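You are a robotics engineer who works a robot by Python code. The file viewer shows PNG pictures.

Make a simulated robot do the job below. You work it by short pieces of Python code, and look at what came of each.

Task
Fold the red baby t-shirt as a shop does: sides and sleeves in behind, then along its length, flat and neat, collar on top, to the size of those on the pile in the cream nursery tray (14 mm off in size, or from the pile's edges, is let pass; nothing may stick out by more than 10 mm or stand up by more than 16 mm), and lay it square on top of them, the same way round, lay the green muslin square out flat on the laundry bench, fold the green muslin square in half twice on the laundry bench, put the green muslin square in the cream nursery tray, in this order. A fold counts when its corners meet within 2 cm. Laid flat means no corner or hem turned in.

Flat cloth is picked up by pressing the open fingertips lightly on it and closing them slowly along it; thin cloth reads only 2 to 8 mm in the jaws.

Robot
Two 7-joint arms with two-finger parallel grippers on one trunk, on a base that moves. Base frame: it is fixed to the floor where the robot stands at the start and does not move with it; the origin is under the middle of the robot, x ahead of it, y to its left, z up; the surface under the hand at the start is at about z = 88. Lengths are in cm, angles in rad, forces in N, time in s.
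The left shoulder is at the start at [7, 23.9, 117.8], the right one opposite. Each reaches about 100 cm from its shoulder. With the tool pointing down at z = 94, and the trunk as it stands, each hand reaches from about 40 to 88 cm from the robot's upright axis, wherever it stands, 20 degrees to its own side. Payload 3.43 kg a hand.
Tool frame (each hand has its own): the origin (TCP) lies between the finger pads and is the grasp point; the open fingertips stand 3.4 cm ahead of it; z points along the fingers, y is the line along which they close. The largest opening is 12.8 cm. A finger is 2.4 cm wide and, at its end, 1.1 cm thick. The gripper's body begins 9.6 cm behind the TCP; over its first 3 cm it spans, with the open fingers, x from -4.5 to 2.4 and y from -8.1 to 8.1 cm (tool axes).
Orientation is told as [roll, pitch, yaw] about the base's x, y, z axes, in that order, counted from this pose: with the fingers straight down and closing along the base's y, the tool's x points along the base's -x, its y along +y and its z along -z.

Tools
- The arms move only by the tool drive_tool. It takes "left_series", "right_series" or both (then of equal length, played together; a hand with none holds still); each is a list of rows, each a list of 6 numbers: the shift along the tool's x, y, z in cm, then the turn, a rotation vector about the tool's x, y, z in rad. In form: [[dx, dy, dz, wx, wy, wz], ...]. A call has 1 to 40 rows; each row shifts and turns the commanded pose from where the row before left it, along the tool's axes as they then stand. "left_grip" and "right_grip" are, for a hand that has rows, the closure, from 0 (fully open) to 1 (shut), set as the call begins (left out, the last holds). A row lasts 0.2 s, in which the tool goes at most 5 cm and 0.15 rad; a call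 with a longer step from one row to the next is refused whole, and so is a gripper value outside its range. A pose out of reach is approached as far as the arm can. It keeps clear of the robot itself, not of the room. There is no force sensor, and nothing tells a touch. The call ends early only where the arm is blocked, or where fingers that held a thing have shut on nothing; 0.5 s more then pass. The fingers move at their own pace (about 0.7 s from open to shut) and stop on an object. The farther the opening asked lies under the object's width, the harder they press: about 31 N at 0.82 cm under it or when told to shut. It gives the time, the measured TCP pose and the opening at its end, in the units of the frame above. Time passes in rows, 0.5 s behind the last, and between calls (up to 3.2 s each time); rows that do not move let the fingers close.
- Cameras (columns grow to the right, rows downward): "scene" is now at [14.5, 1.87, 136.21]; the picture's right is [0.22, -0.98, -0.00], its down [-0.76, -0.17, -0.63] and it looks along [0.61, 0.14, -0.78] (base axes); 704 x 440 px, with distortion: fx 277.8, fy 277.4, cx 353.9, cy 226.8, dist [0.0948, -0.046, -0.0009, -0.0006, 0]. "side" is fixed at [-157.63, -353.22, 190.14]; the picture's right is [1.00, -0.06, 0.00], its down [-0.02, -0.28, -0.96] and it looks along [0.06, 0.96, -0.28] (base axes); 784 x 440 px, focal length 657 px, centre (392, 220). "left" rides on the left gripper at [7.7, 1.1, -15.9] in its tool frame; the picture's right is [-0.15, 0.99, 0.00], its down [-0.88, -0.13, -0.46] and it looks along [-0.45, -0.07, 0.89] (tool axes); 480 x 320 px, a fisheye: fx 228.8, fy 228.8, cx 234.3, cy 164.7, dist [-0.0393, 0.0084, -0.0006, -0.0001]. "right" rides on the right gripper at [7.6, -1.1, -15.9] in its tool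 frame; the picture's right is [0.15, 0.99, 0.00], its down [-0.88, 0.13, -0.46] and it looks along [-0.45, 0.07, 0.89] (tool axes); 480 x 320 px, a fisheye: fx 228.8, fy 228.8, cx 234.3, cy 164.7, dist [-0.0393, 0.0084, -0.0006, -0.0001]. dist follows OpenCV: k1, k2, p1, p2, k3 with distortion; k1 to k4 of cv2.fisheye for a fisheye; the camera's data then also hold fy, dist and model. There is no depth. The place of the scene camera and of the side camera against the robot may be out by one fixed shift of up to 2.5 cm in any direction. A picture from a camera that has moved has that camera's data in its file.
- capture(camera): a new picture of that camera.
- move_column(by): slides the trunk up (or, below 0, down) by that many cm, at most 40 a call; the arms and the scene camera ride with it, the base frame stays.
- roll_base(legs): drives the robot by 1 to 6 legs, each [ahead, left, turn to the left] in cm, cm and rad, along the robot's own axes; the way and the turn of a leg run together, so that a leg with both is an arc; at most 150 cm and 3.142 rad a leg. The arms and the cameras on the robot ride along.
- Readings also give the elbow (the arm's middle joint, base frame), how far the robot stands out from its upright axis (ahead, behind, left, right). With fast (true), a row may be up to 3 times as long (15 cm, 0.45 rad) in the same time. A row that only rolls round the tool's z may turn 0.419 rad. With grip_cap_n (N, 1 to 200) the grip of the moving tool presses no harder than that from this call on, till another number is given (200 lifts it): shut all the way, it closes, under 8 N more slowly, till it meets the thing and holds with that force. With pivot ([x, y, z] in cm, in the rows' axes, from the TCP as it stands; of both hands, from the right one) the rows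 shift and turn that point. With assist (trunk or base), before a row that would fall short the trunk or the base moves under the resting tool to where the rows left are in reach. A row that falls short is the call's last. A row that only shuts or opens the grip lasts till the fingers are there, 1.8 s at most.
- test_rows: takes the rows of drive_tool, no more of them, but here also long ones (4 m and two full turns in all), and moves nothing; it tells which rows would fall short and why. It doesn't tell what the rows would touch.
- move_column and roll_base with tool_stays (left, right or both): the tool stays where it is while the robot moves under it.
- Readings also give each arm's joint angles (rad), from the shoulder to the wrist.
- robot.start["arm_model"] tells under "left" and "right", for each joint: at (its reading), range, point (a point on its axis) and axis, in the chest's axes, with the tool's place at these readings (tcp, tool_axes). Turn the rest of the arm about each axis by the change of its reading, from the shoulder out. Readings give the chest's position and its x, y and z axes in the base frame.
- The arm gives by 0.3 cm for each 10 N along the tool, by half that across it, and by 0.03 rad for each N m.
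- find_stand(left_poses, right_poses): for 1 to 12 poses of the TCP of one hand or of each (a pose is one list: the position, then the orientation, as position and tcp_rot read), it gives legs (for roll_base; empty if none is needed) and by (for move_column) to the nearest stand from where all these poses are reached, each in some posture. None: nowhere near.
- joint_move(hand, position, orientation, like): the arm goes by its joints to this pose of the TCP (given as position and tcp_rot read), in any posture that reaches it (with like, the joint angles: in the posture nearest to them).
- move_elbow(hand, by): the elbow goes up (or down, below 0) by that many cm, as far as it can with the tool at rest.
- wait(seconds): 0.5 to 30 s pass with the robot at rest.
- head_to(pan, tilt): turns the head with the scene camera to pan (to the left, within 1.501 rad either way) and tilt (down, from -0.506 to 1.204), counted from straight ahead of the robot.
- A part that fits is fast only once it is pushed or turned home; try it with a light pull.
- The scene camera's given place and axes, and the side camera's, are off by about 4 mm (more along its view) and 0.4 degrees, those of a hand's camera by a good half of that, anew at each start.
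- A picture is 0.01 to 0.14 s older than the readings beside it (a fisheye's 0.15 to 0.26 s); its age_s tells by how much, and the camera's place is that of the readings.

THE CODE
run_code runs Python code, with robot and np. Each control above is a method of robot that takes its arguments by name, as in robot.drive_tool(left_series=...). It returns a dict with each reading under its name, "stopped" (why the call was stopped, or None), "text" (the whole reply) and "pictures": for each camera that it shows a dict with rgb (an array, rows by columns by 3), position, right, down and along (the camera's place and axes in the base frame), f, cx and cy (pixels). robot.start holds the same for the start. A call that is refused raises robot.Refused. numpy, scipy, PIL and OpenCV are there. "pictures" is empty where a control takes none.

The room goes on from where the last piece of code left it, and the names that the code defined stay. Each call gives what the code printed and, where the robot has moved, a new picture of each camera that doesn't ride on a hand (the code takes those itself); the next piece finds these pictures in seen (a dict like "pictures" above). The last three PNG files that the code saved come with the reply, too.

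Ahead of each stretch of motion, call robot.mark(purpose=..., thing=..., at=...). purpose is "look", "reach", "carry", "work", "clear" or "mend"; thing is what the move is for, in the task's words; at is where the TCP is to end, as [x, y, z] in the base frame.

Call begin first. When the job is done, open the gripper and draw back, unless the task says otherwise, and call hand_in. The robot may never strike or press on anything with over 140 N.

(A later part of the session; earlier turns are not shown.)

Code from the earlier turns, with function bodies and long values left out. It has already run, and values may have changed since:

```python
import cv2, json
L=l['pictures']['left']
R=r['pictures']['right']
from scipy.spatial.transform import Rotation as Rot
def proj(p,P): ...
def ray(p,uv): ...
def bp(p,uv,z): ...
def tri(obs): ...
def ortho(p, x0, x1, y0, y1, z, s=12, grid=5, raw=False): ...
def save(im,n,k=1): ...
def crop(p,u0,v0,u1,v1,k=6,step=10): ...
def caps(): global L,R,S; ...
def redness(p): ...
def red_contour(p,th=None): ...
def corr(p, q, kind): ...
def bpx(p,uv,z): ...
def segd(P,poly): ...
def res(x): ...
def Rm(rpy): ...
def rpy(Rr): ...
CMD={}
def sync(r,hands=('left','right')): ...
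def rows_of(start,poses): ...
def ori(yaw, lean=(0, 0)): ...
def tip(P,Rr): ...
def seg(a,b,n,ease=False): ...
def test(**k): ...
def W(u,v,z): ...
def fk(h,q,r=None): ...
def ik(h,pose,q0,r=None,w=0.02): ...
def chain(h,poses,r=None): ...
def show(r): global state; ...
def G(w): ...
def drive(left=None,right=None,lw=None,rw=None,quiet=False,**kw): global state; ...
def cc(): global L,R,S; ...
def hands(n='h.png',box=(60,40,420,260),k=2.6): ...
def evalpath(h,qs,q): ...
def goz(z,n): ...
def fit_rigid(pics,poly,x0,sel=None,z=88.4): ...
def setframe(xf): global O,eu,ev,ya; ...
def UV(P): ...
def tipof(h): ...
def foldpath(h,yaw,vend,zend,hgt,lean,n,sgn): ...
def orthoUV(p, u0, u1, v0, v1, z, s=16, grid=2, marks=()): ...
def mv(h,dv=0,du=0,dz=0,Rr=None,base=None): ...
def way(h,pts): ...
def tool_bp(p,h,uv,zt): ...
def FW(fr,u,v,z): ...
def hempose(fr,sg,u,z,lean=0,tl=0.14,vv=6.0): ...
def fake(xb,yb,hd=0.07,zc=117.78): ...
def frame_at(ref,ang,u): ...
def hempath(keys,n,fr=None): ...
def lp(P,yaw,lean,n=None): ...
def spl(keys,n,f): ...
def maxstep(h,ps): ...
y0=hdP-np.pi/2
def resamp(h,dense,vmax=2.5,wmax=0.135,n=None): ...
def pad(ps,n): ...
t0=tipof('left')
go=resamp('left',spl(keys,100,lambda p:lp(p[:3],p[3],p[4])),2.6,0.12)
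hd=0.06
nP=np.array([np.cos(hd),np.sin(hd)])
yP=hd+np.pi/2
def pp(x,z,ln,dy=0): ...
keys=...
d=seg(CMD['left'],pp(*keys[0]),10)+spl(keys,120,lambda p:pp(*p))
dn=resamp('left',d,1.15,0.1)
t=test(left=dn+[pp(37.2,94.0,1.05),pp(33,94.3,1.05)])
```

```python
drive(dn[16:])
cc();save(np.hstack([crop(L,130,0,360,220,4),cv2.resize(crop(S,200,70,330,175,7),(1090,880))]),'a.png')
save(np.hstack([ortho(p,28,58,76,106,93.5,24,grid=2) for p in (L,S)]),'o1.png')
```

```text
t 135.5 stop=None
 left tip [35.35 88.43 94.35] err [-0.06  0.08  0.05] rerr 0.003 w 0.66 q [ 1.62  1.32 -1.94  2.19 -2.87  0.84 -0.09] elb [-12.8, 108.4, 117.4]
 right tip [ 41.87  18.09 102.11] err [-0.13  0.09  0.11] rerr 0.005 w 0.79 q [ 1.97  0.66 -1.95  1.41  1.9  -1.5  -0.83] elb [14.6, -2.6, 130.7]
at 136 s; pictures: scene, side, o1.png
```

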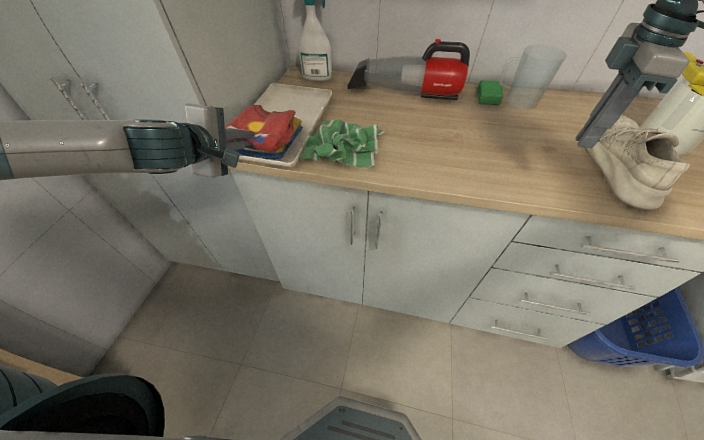

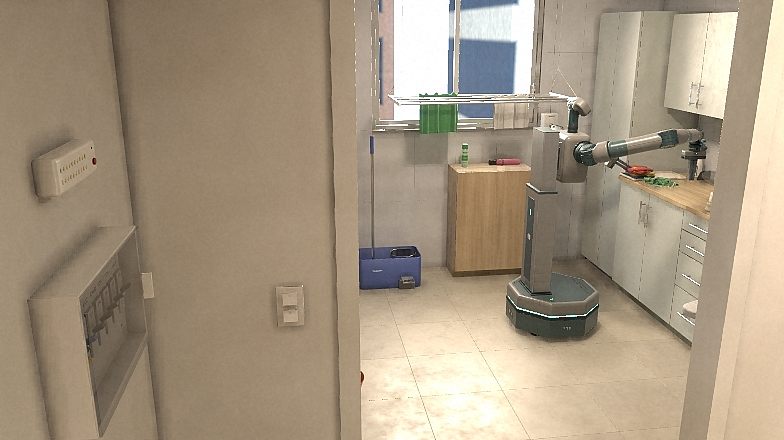

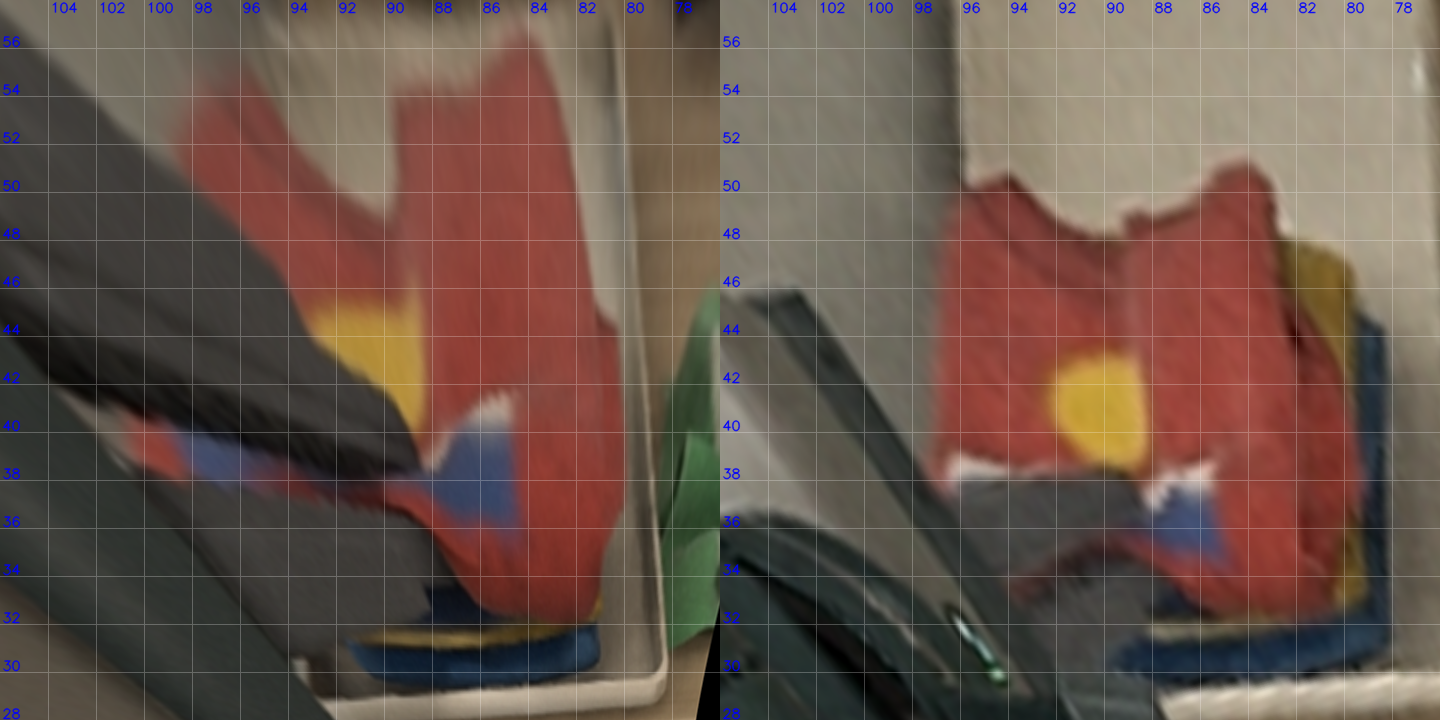

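```python
save(crop(L,150,20,330,200,7),'a1.png')
save(crop(S,215,90,325,175,11),'a2.png')
SD=robot.capture(camera='side')['pictures']['side'];save(crop(SD,605,150,685,195,14),'a3.png')
```

```text
at 136 s; pictures: a1.png, a2.png, a3.png
```

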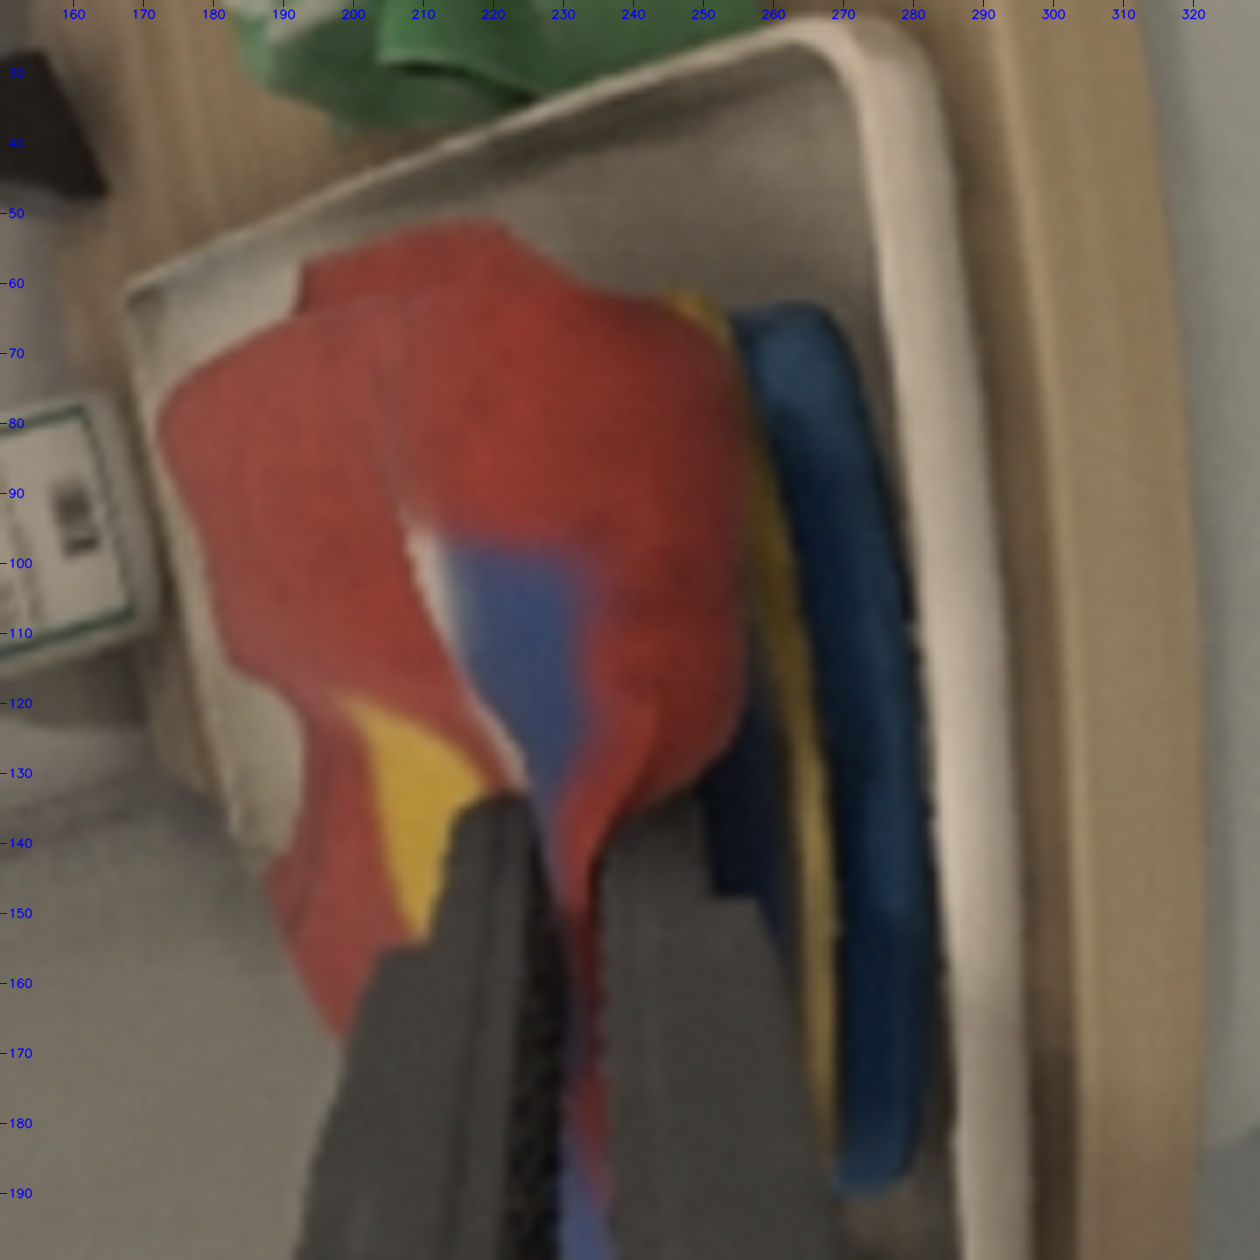

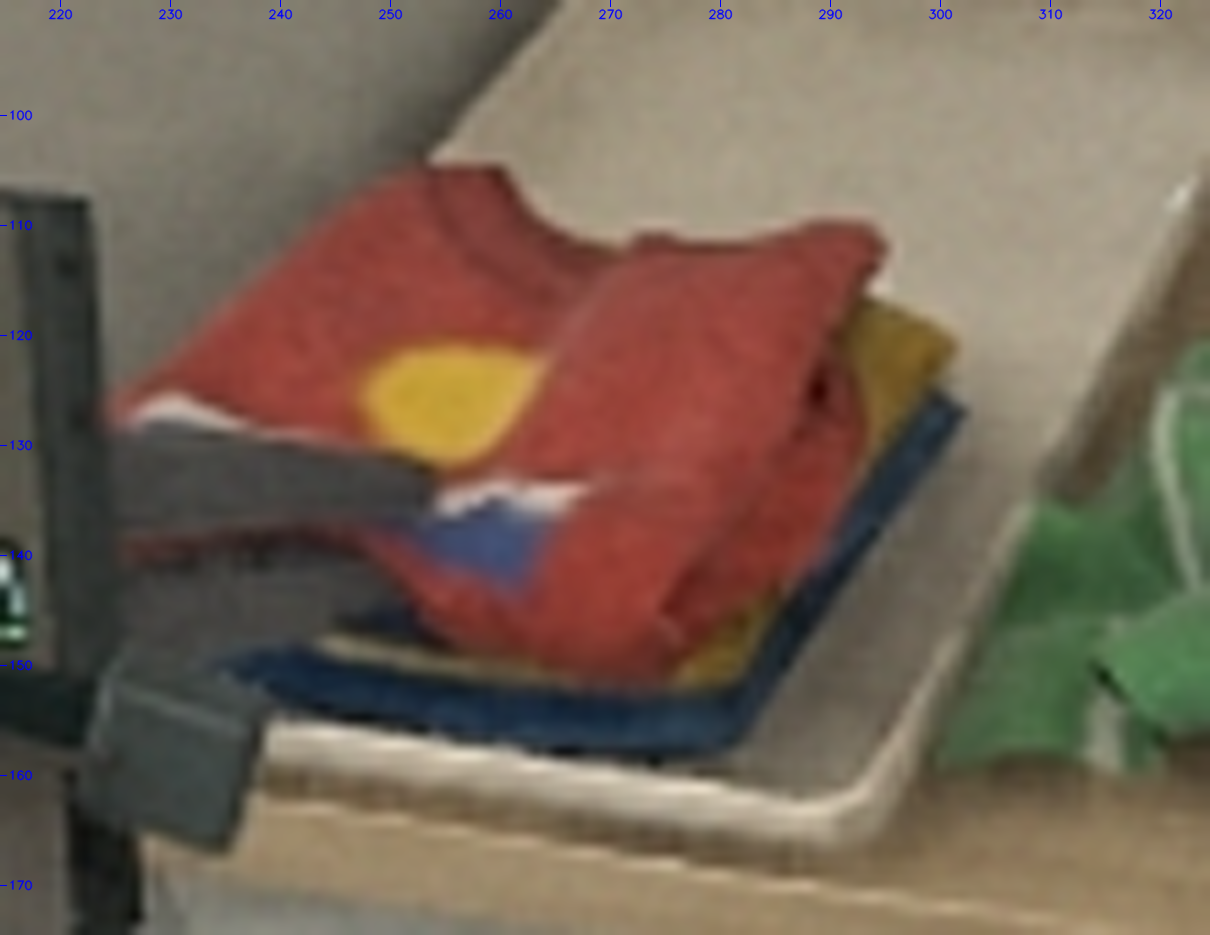

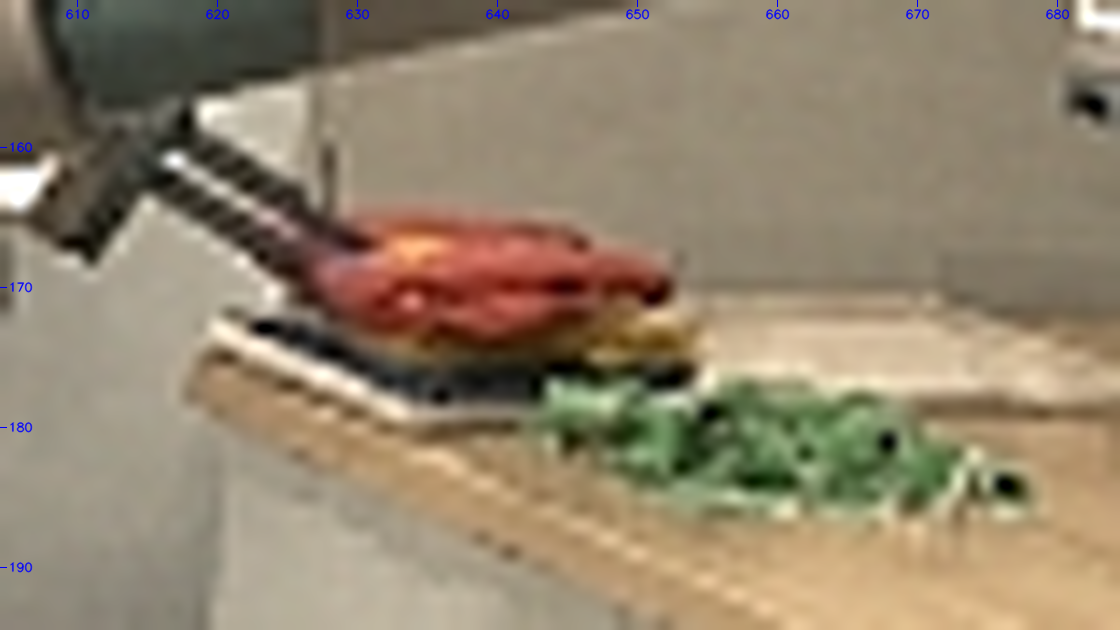

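```python
robot.mark(purpose="mend",thing="red baby t-shirt",at=[float(v) for v in pp(55,109,0.45)[0]])
keys=[(35.4,94.3,1.05),(36.5,97.5,1.0),(39.5,102.5,0.82),(44,107.5,0.6),(49.5,110.3,0.45),(55,110,0.45)]
up=resamp('left',spl(keys,120,lambda p:pp(*p)),1.7,0.1)
print(len(up));t=test(left=up+[pp(57,106,0.5)])
if 'every row' in t['text']:
    drive(up)
    cc();save(crop(L,130,20,330,230,5),'a1.png');save(crop(S,215,15,345,145,8),'a2.png')
    SD=robot.capture(camera='side')['pictures']['side'];save(crop(SD,615,135,695,190,14),'a3.png')
```

```text
18
every row is in reach
t 139.8 stop=None
 left tip [ 54.91  89.58 110.11] err [-0.08  0.04  0.11] rerr 0.003 w 0.66 q [ 1.91  0.63 -1.81  0.91 -1.45  1.28 -1.31] elb [9.4, 91.9, 129.3]
 right tip [ 41.87  18.06 102.11] err [-0.13  0.06  0.11] rerr 0.005 w 0.79 q [ 1.98  0.67 -1.95  1.42  1.9  -1.5  -0.83] elb [14.5, -2.7, 130.7]
at 142 s; pictures: scene, side, a1.png, a2.png, a3.png
```

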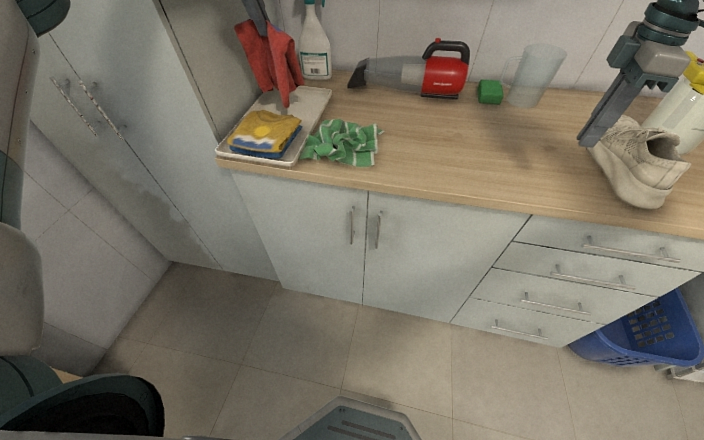

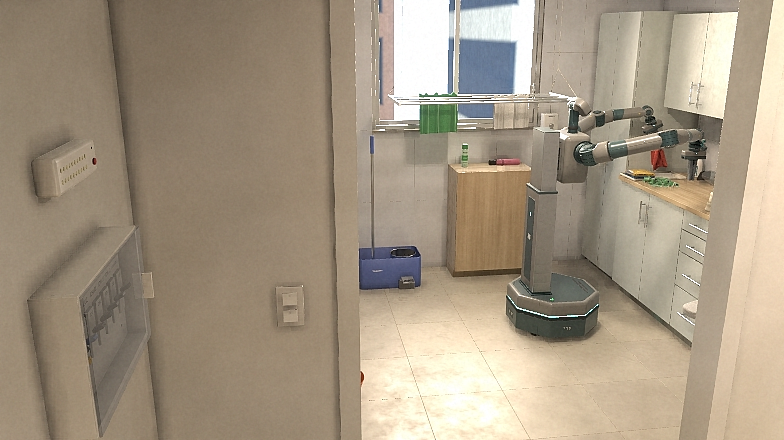

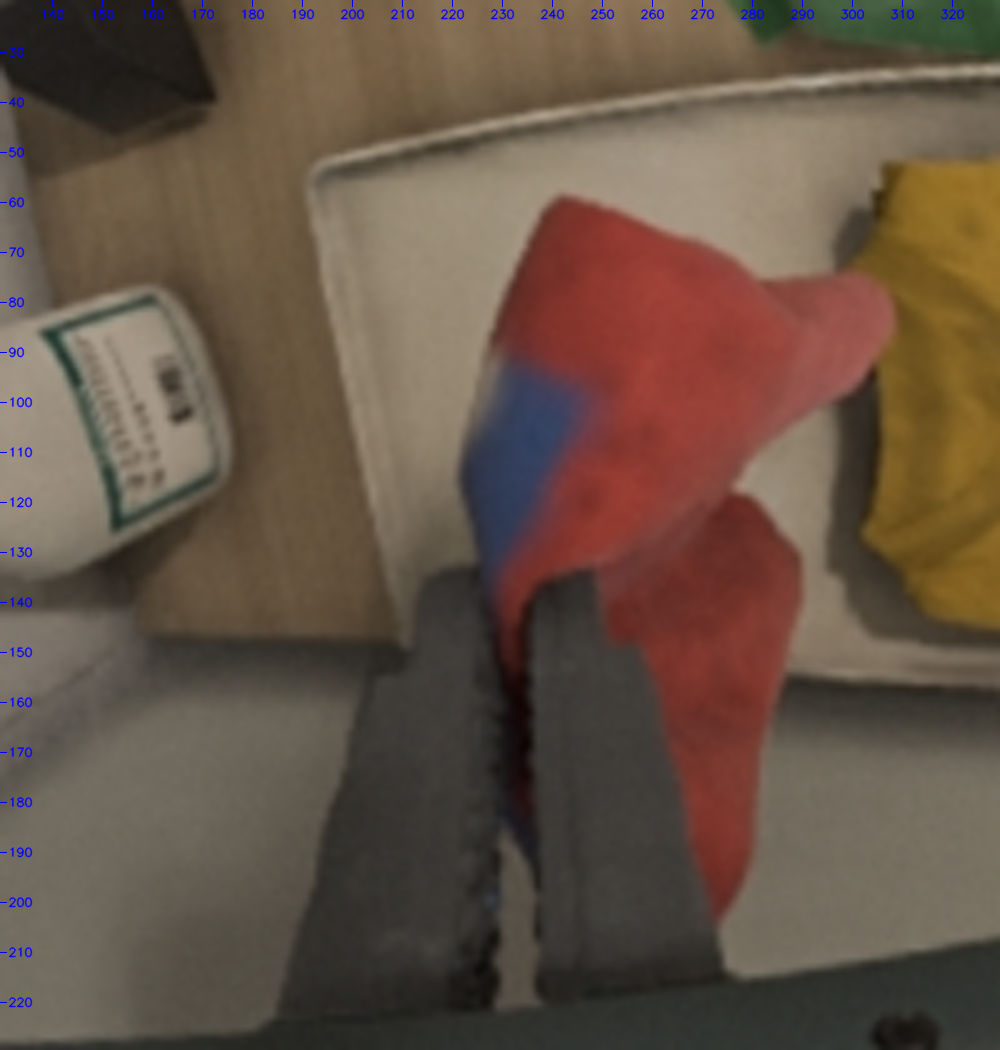

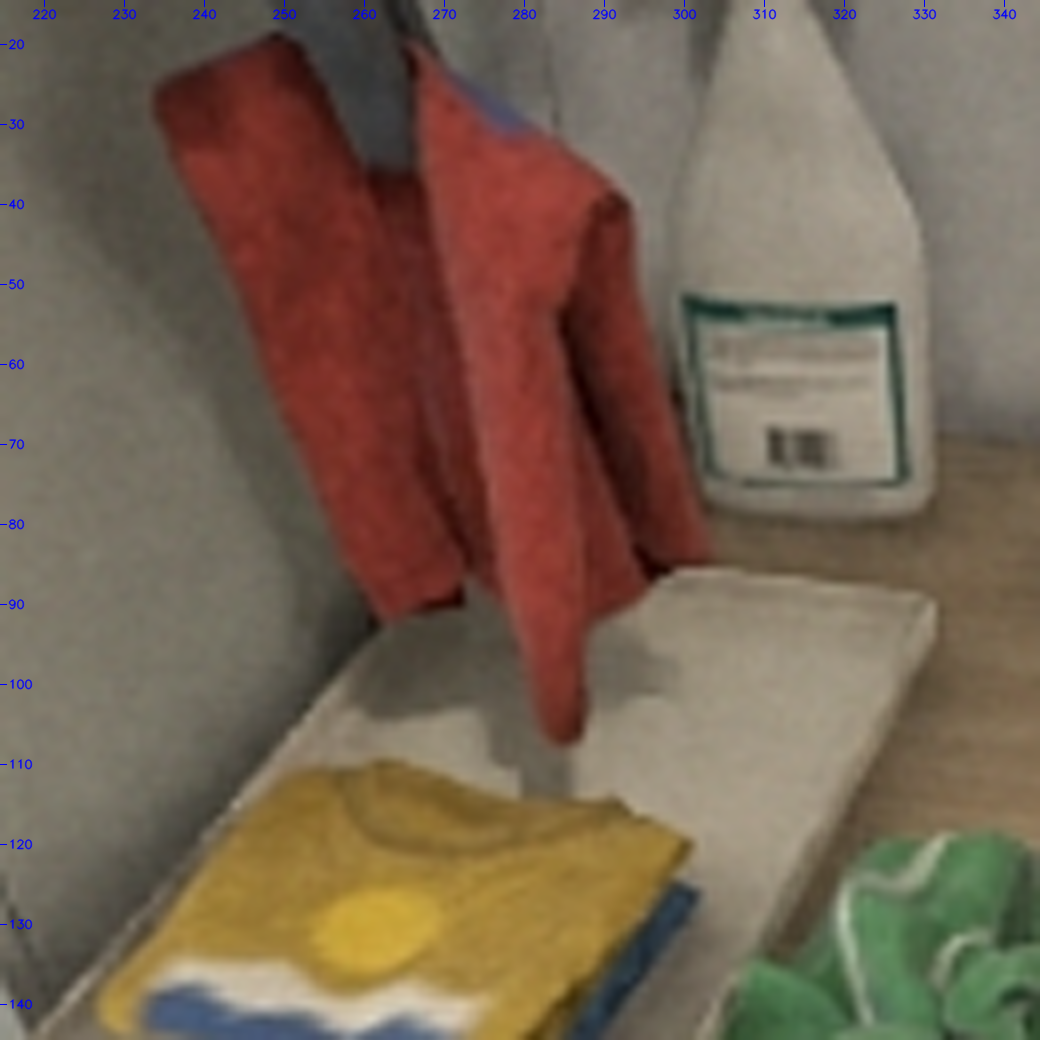

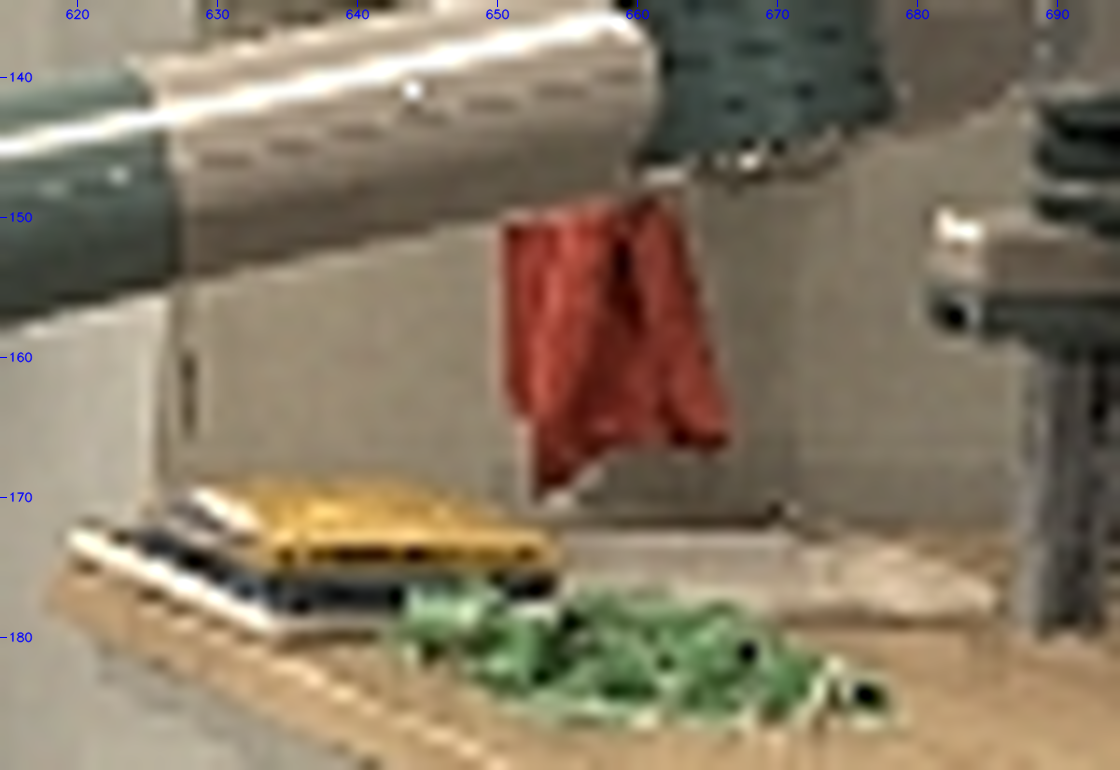

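```python
print('corner',tri([(S,(291,38.5)),(L,(242,59))]))
print('hem corner',tri([(S,(285,107)),(L,(306,82))]))
def inL(pose,P): return (np.array(P)-(pose[0]+3.4*pose[1][:,2]))@pose[1]
print(inL(CMD['left'],tri([(S,(291,38.5)),(L,(242,59))])[0]))
def rpose(lpose,sag=0.0,tl=0.8,back=0.0):
    # right hand on the fold's right corner; sag turns it down about the left clamp's edge
    Rl=lpose[1];T=lpose[0]+3.4*Rl[:,2]
    piv=np.array([0.8,0,-2.0]);Rs=Rot.from_rotvec([0,-sag,0]).as_matrix()
    Rt=Rs@Rot.from_rotvec([0,-tl,0]).as_matrix()
    p=piv+Rs@(np.array([4.9,0,-0.3])-piv)-back*Rt[:,2]
    return tip(T+Rl@p,Rl@Rt)
for xb,yb,h_ in ((-25,46,0.3),(-22,48,0.35)):
    fk_=fake(xb,yb,h_);print(xb,yb,h_)
    ls=[pp(49,110,0.3),pp(53,108,0.35),pp(45,103,0.6),pp(37.1,94,1.05),pp(32,95,1.05)]
    chain('left',ls,fk_)
    chain('right',[tip([49,55,108],ori(np.pi/2+.2,(0,-0.7))),rpose(ls[0],0.5,back=5),rpose(ls[0],0.5)]+[rpose(p) for p in ls[:-1]]+[rpose(ls[-2],back=5)],fk_)
```

```text
corner (array([ 53.41,  82.11, 109.69]), [array([ 0.7, -0.2]), array([1.4, 1.7])])
hem corner (array([50.78, 86.13, 93.98]), [array([-0.2,  0. ]), array([-0.1, -0.3])])
[ 7.311  1.965 -0.605]
-25 46 0.3
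left [ 48.   89.1 113.2] [ 1.91  0.37 -1.78  0.96 -1.36  1.4  -1.24] 0.0 elb [  8.  95. 131.] wr [ 41.  89. 136.]
left [ 51.8  89.3 111.2] [ 1.85  0.3  -1.78  0.81 -1.38  1.34 -1.31] 0.0 elb [ 10.  92. 129.] wr [ 44.  89. 133.]
left [ 43.1  88.8 105.8] [ 1.82  0.68 -1.76  1.61 -1.79  1.07 -0.79] 0.0 elb [  0. 105. 126.] wr [ 30.  88. 125.]
left [34.2 88.3 95.7] [ 1.35  0.97 -1.6   2.13 -2.8   0.97 -0.24] 0.0 elb [-10. 111. 112.] wr [ 14.  87. 107.]
left [29.1 88.  96.7] [ 1.34  1.06 -1.6   2.29 -2.82  1.03 -0.22] 0.0 elb [-14. 112. 112.] wr [  9.  87. 108.]
right [ 49.   52.8 110.6] [ 1.8   0.71 -1.67  1.43  2.14 -1.06 -0.85] 0.0 elb [ 29.  11. 126.] wr [ 49.  38. 129.]
right [ 49.5  77.5 110.8] [ 1.43  0.35 -1.34  1.2   2.22 -0.57 -1.17] 0.0 elb [ 32.  26. 113.] wr [ 49.  55. 117.]
right [ 49.6  82.3 109.5] [ 1.42  0.23 -1.33  1.07  2.22 -0.58 -1.22] 0.0 elb [ 31.  31. 113.] wr [ 49.  60. 116.]
right [ 48.7  81.8 112.5] [ 1.79  0.15 -1.72  1.07  1.98 -0.75 -0.62] 0.0 elb [ 30.  34. 127.] wr [ 45.  65. 128.]
right [ 52.5  82.  110.5] [ 1.73  0.11 -1.69  0.92  1.99 -0.76 -0.78] 0.0 elb [ 30.  36. 125.] wr [ 48.  65. 126.]
right [ 43.9  81.5 105.2] [ 1.6   0.25 -1.59  1.49  1.08 -0.71 -0.1 ] 0.0 elb [ 31.  31. 119.] wr [ 36.  64. 119.]
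right [35.2 81.  95.3] [ 1.24  0.24 -1.57  1.82  0.11 -1.    0.14] 0.0 elb [ 29.  30. 104.] wr [ 22.  63. 104.]
right [32.4 77.2 97.1] [ 1.25  0.31 -1.56  2.    0.11 -1.1   0.15] 0.0 elb [ 30.  27. 105.] wr [ 19.  59. 105.]
-22 48 0.35
left [ 48.   89.1 113.2] [ 1.93  0.36 -1.78  1.09 -1.36  1.39 -1.14] 0.0 elb [  9.  98. 132.] wr [ 41.  89. 136.]
left [ 51.8  89.3 111.2] [ 1.88  0.3  -1.78  0.97 -1.39  1.32 -1.2 ] 0.0 elb [ 11.  96. 130.] wr [ 44.  89. 133.]
left [ 43.1  88.8 105.8] [ 1.83  0.64 -1.77  1.7  -1.81  1.09 -0.71] 0.0 elb [  2. 107. 127.] wr [ 30.  88. 125.]
left [34.2 88.3 95.7] [ 1.36  0.91 -1.63  2.2  -2.83  1.04 -0.2 ] 0.0 elb [ -8. 113. 112.] wr [ 14.  87. 107.]
left [29.1 88.  96.7] [ 1.31  1.   -1.57  2.36 -2.84  1.12 -0.21] 0.0 elb [-12. 114. 111.] wr [  9.  87. 108.]
right [ 49.   52.8 110.6] [ 1.85  0.86 -1.72  1.61  2.11 -1.02 -0.77] 0.0 elb [ 31.   9. 126.] wr [ 49.  38. 129.]
right [ 49.5  77.5 110.8] [ 1.46  0.52 -1.41  1.44  2.16 -0.45 -1.03] 0.0 elb [ 35.  24. 114.] wr [ 49.  55. 117.]
right [ 49.6  82.3 109.5] [ 1.45  0.41 -1.42  1.33  2.15 -0.44 -1.05] 0.0 elb [ 36.  29. 113.] wr [ 49.  60. 116.]
right [ 48.7  81.8 112.5] [ 1.86  0.3  -1.79  1.33  1.89 -0.67 -0.43] 0.0 elb [ 34.  33. 129.] wr [ 45.  65. 128.]
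right [ 52.5  82.  110.5] [ 1.8   0.28 -1.77  1.21  1.89 -0.66 -0.56] 0.0 elb [ 34.  34. 127.] wr [ 48.  65. 126.]
right [ 43.9  81.5 105.2] [ 1.62  0.37 -1.62  1.69  0.96 -0.77  0.07] 0.0 elb [ 36.  30. 120.] wr [ 36.  64. 119.]
right [35.2 81.  95.3] [ 1.29  0.32 -1.65  1.98  0.06 -1.11  0.26] 0.0 elb [ 34.  32. 106.] wr [ 22.  63. 104.]
right [32.4 77.2 97.1] [ 1.3   0.38 -1.65  2.15  0.06 -1.21  0.27] 0.0 elb [ 34.  29. 107.] wr [ 19.  59. 105.]
at 142 s; pictures: none, as the robot has not moved
```

```python
robot.mark(purpose="mend",thing="red baby t-shirt",at=[53.5,82,109.5])
r=robot.roll_base(legs=[[5.2,3.2,0.25]],tool_stays='left');sync(r);show(r);print(r['robot x, y, heading'])
cc();save(crop(L,130,20,330,230,5),'a1.png');save(S['rgb'],'a2.png',2)
```

```text
t 144.9 stop=None
 left tip [ 55.03  89.5  110.13] err [0. 0. 0.] rerr 0.000 w 0.66 q [ 1.88  0.31 -1.76  0.88 -1.42  1.25 -1.25] elb [9.5, 93.6, 130.1]
 right tip [ 50.23  40.37 102.06] err [0. 0. 0.] rerr 0.000 w 0.79 q [ 1.97  0.67 -1.95  1.42  1.9  -1.5  -0.83] elb [28.8, 13.6, 130.7]
[-24.74, 46.17, 0.313]
at 146 s; pictures: scene, side, a1.png, a2.png
```

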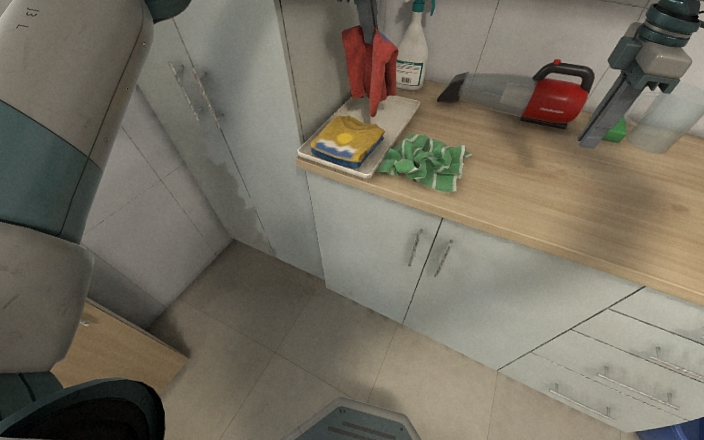

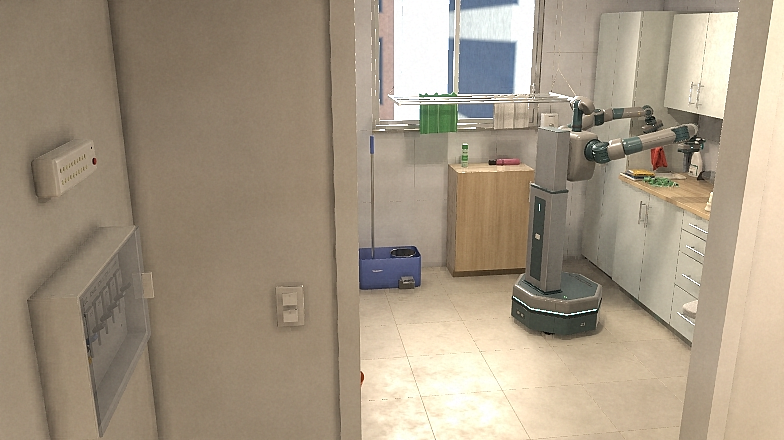

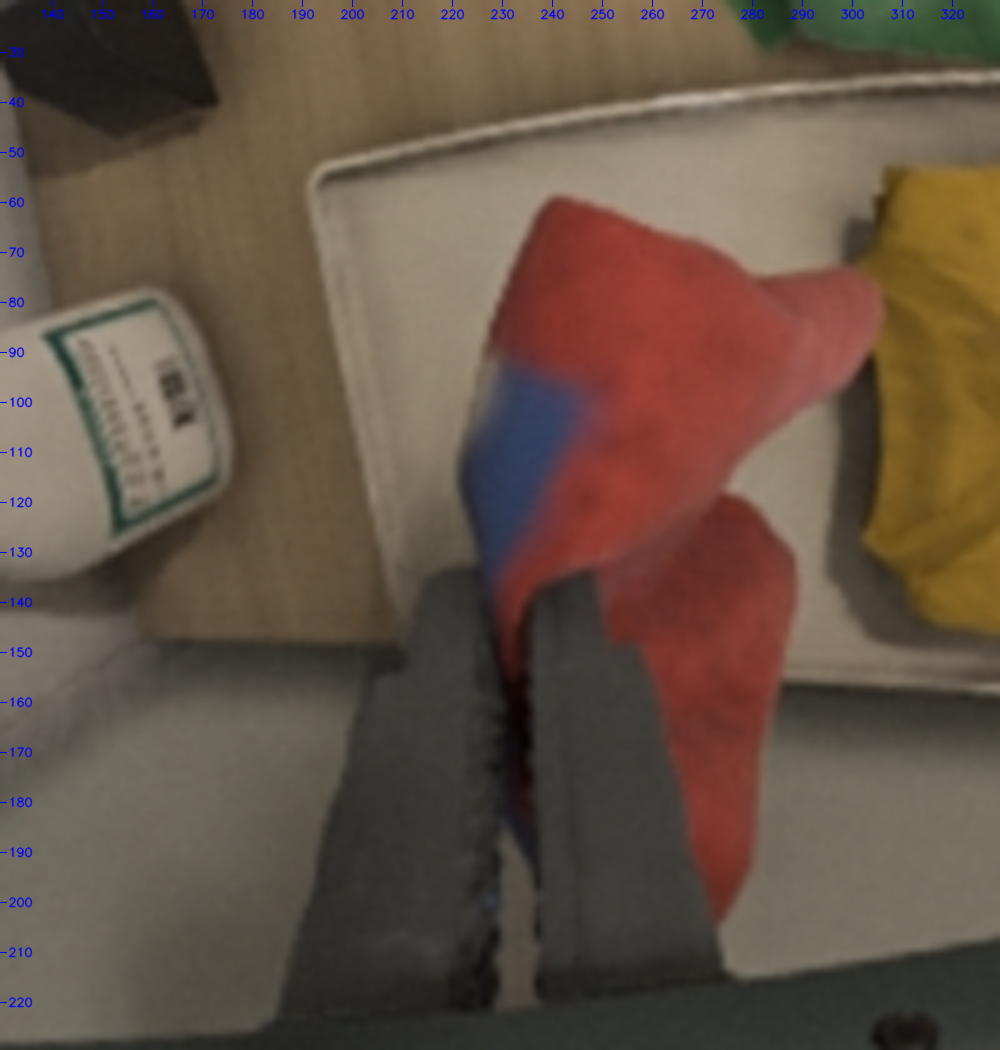

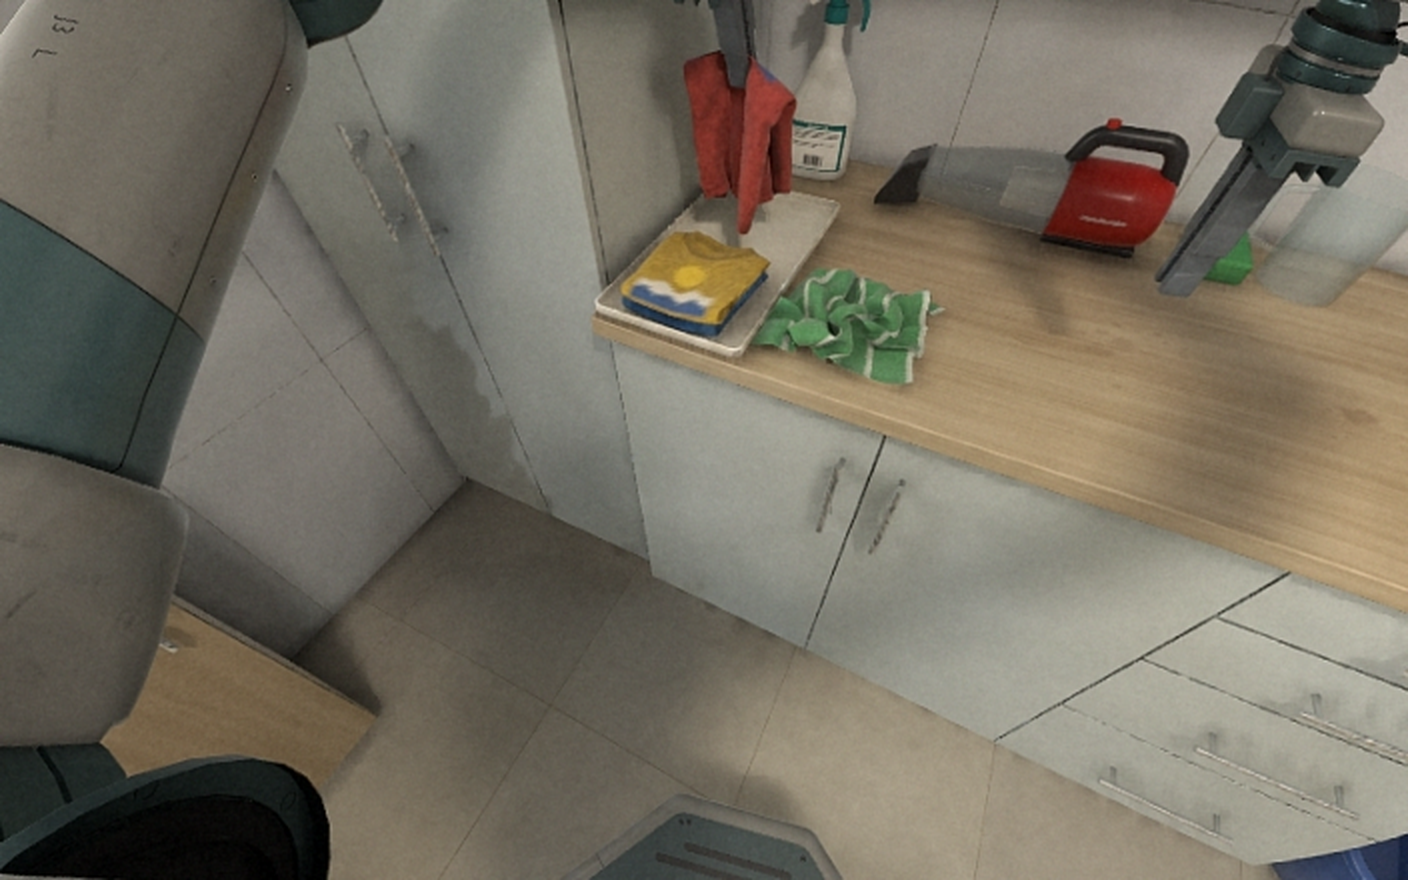

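```python
Lnow=CMD['left'];Tl=tipof('left');piv=Tl+Lnow[1]@np.array([0.8,0,-2.0])
Rv2=ori(yP,-0.12*nP);Lv=tip(piv-Rv2@np.array([0.8,0,-2.0])-np.r_[0.6*nP,0],Rv2)
g=rpose(Lv,0.45);g0=rpose(Lv,0.45,back=8)
print(g[0]+3.4*g[1][:,2],g[1][:,2])
mid=tip([52,60,109],ori(np.pi/2+.15,(0,-0.75)))
pr=resamp('right',seg(CMD['right'],mid,20)+seg(mid,g0,20),3.0,0.11)
print(len(pr));t=test(right=pr+[g,rpose(Lnow,-0.05)])
if 'every row' in t['text']:
    drive(None,pr,None,5.0)
    cc();hands(box=(100,0,380,240),k=3.3);save(crop(S,320,0,450,130,7),'a2.png')
```

```text
[ 54.181  85.697 108.641] [-0.019  0.95  -0.313]
13
every row is in reach
t 149.9 stop=None
 left tip [ 54.97  89.52 110.19] err [-0.06  0.02  0.06] rerr 0.002 w 0.66 q [ 1.88  0.31 -1.76  0.89 -1.42  1.25 -1.25] elb [9.4, 93.7, 130.1]
 right tip [ 54.29  78.07 111.16] err [-0.04 -0.03  0.01] rerr 0.001 w 5.05 q [ 1.5   0.38 -1.34  1.05  2.33 -0.77 -1.11] elb [32.6, 26.6, 115.7]
at 151 s; pictures: scene, side, h.png, a2.png
```

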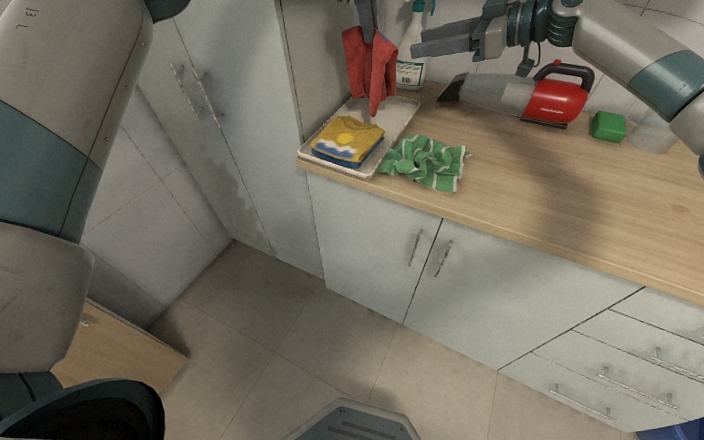

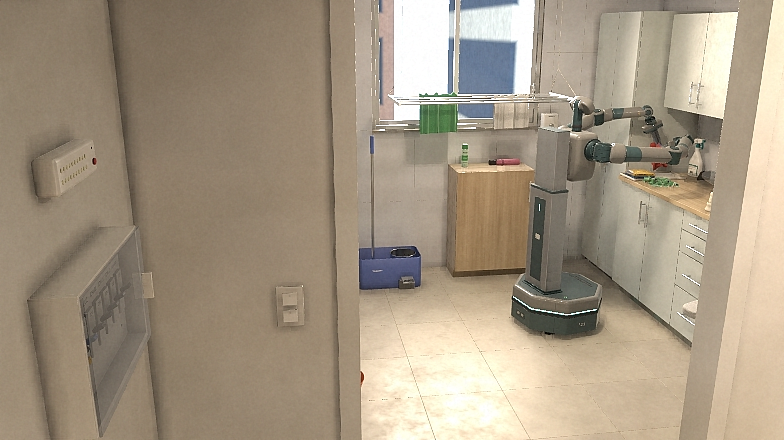

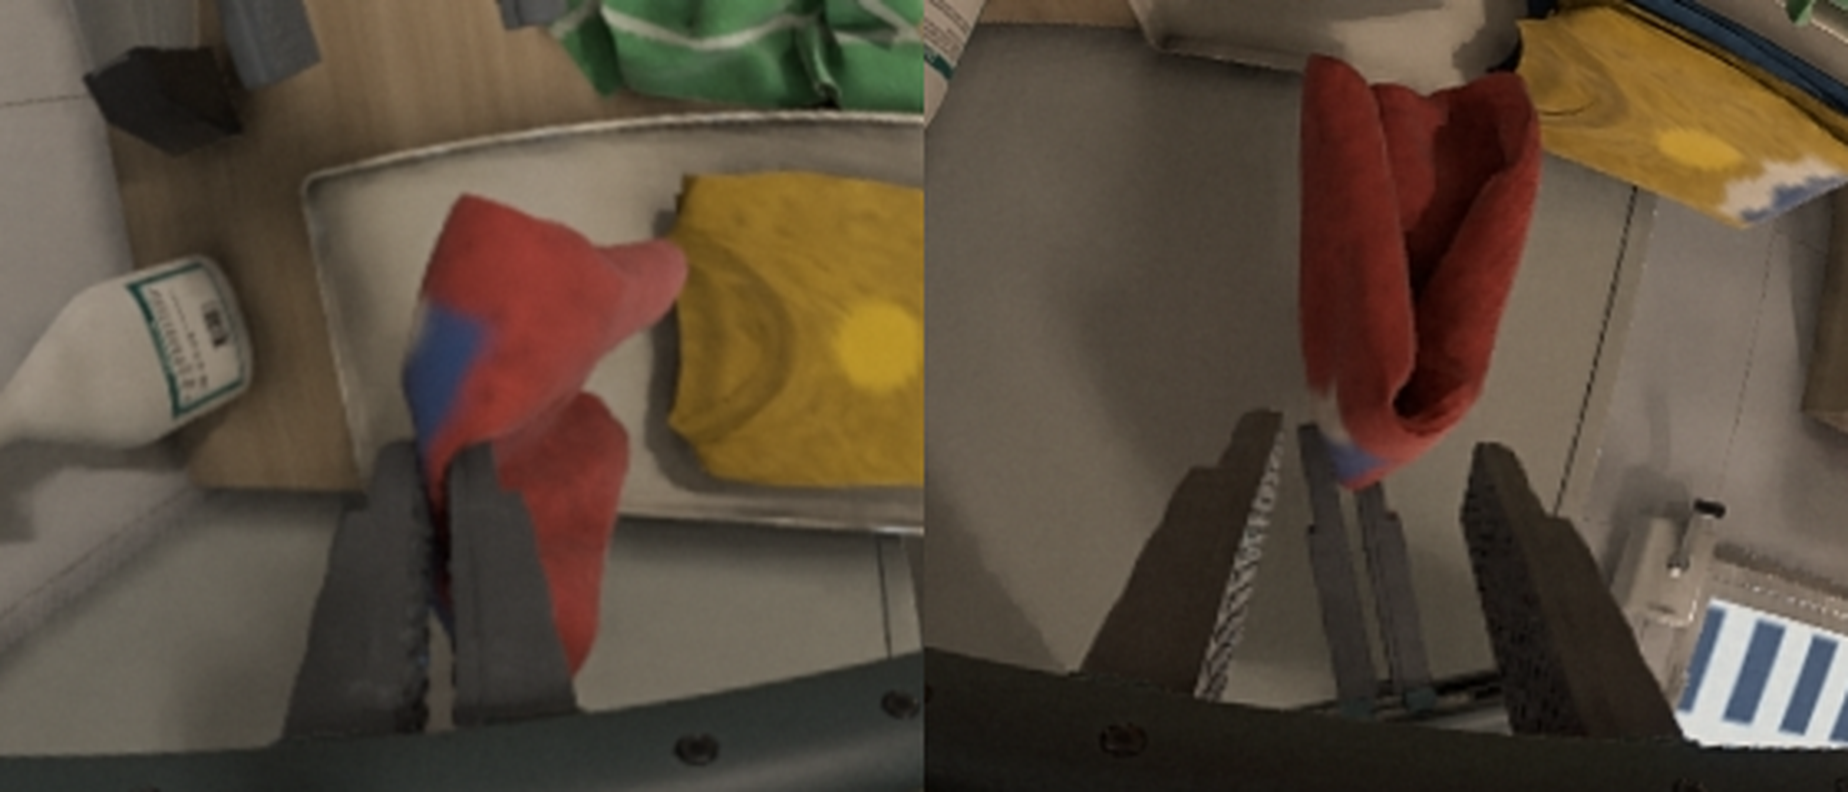

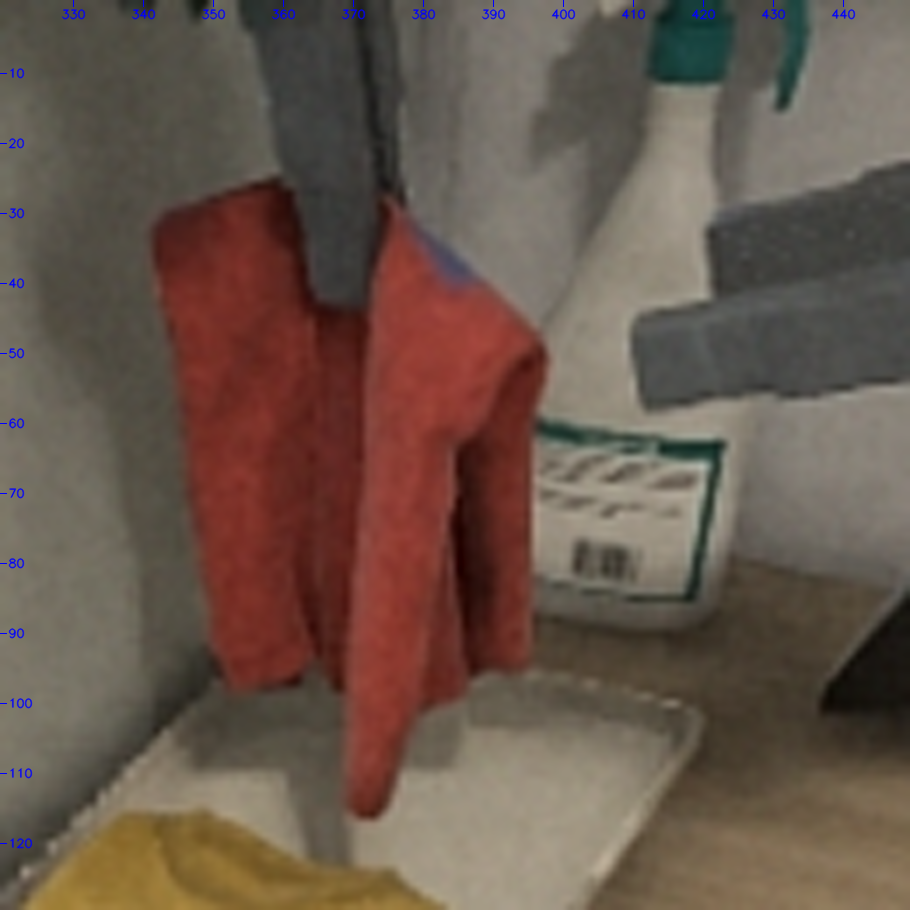

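```python
print(tri([(S,(396,50)),(L,(241,60)),(R,(248,130))]))
Lv=tip(piv-Rv2@np.array([0.8,0,-2.0])-np.r_[1.0*nP,0],Rv2)
g=rpose(Lv,0.5,back=0.5)
drive(None,way('right',[(g,6)]),None,6.0)
cc();hands('a1.png',box=(100,0,380,240),k=3.3)
drive(None,[g]*13,None,0,grip_cap_n=14)
cc();hands(box=(100,0,380,240),k=3.3);save(crop(S,320,0,450,130,7),'a2.png')
```

```text
(array([ 53.27,  82.  , 109.7 ]), [array([ 0.4, -1.1]), array([ 4.4, -0.5]), array([-2.1, -0.9])])
t 153.4 stop=None
 left tip [ 54.99  89.62 110.13] err [-0.04  0.12  0.  ] rerr 0.002 w 0.66 q [ 1.88  0.31 -1.76  0.89 -1.42  1.25 -1.25] elb [9.4, 93.7, 130.1]
 right tip [ 53.77  85.48 108.62] err [-0.03  0.13 -0.  ] rerr 0.004 w 6.04 q [ 1.45  0.21 -1.31  0.87  2.36 -0.74 -1.23] elb [31.8, 33.8, 113.6]
t 159.0 stop=None
 left tip [ 54.97  89.58 110.13] err [-0.06  0.08  0.  ] rerr 0.002 w 0.68 q [ 1.88  0.31 -1.76  0.89 -1.42  1.25 -1.25] elb [9.4, 93.6, 130.09]
 right tip [ 53.8   85.38 108.66] err [-0.01  0.02  0.03] rerr 0.004 w 0.72 q [ 1.45  0.22 -1.3   0.88  2.35 -0.74 -1.22] elb [31.8, 33.6, 113.5]
at 159 s; pictures: scene, side, a1.png, h.png, a2.png
```

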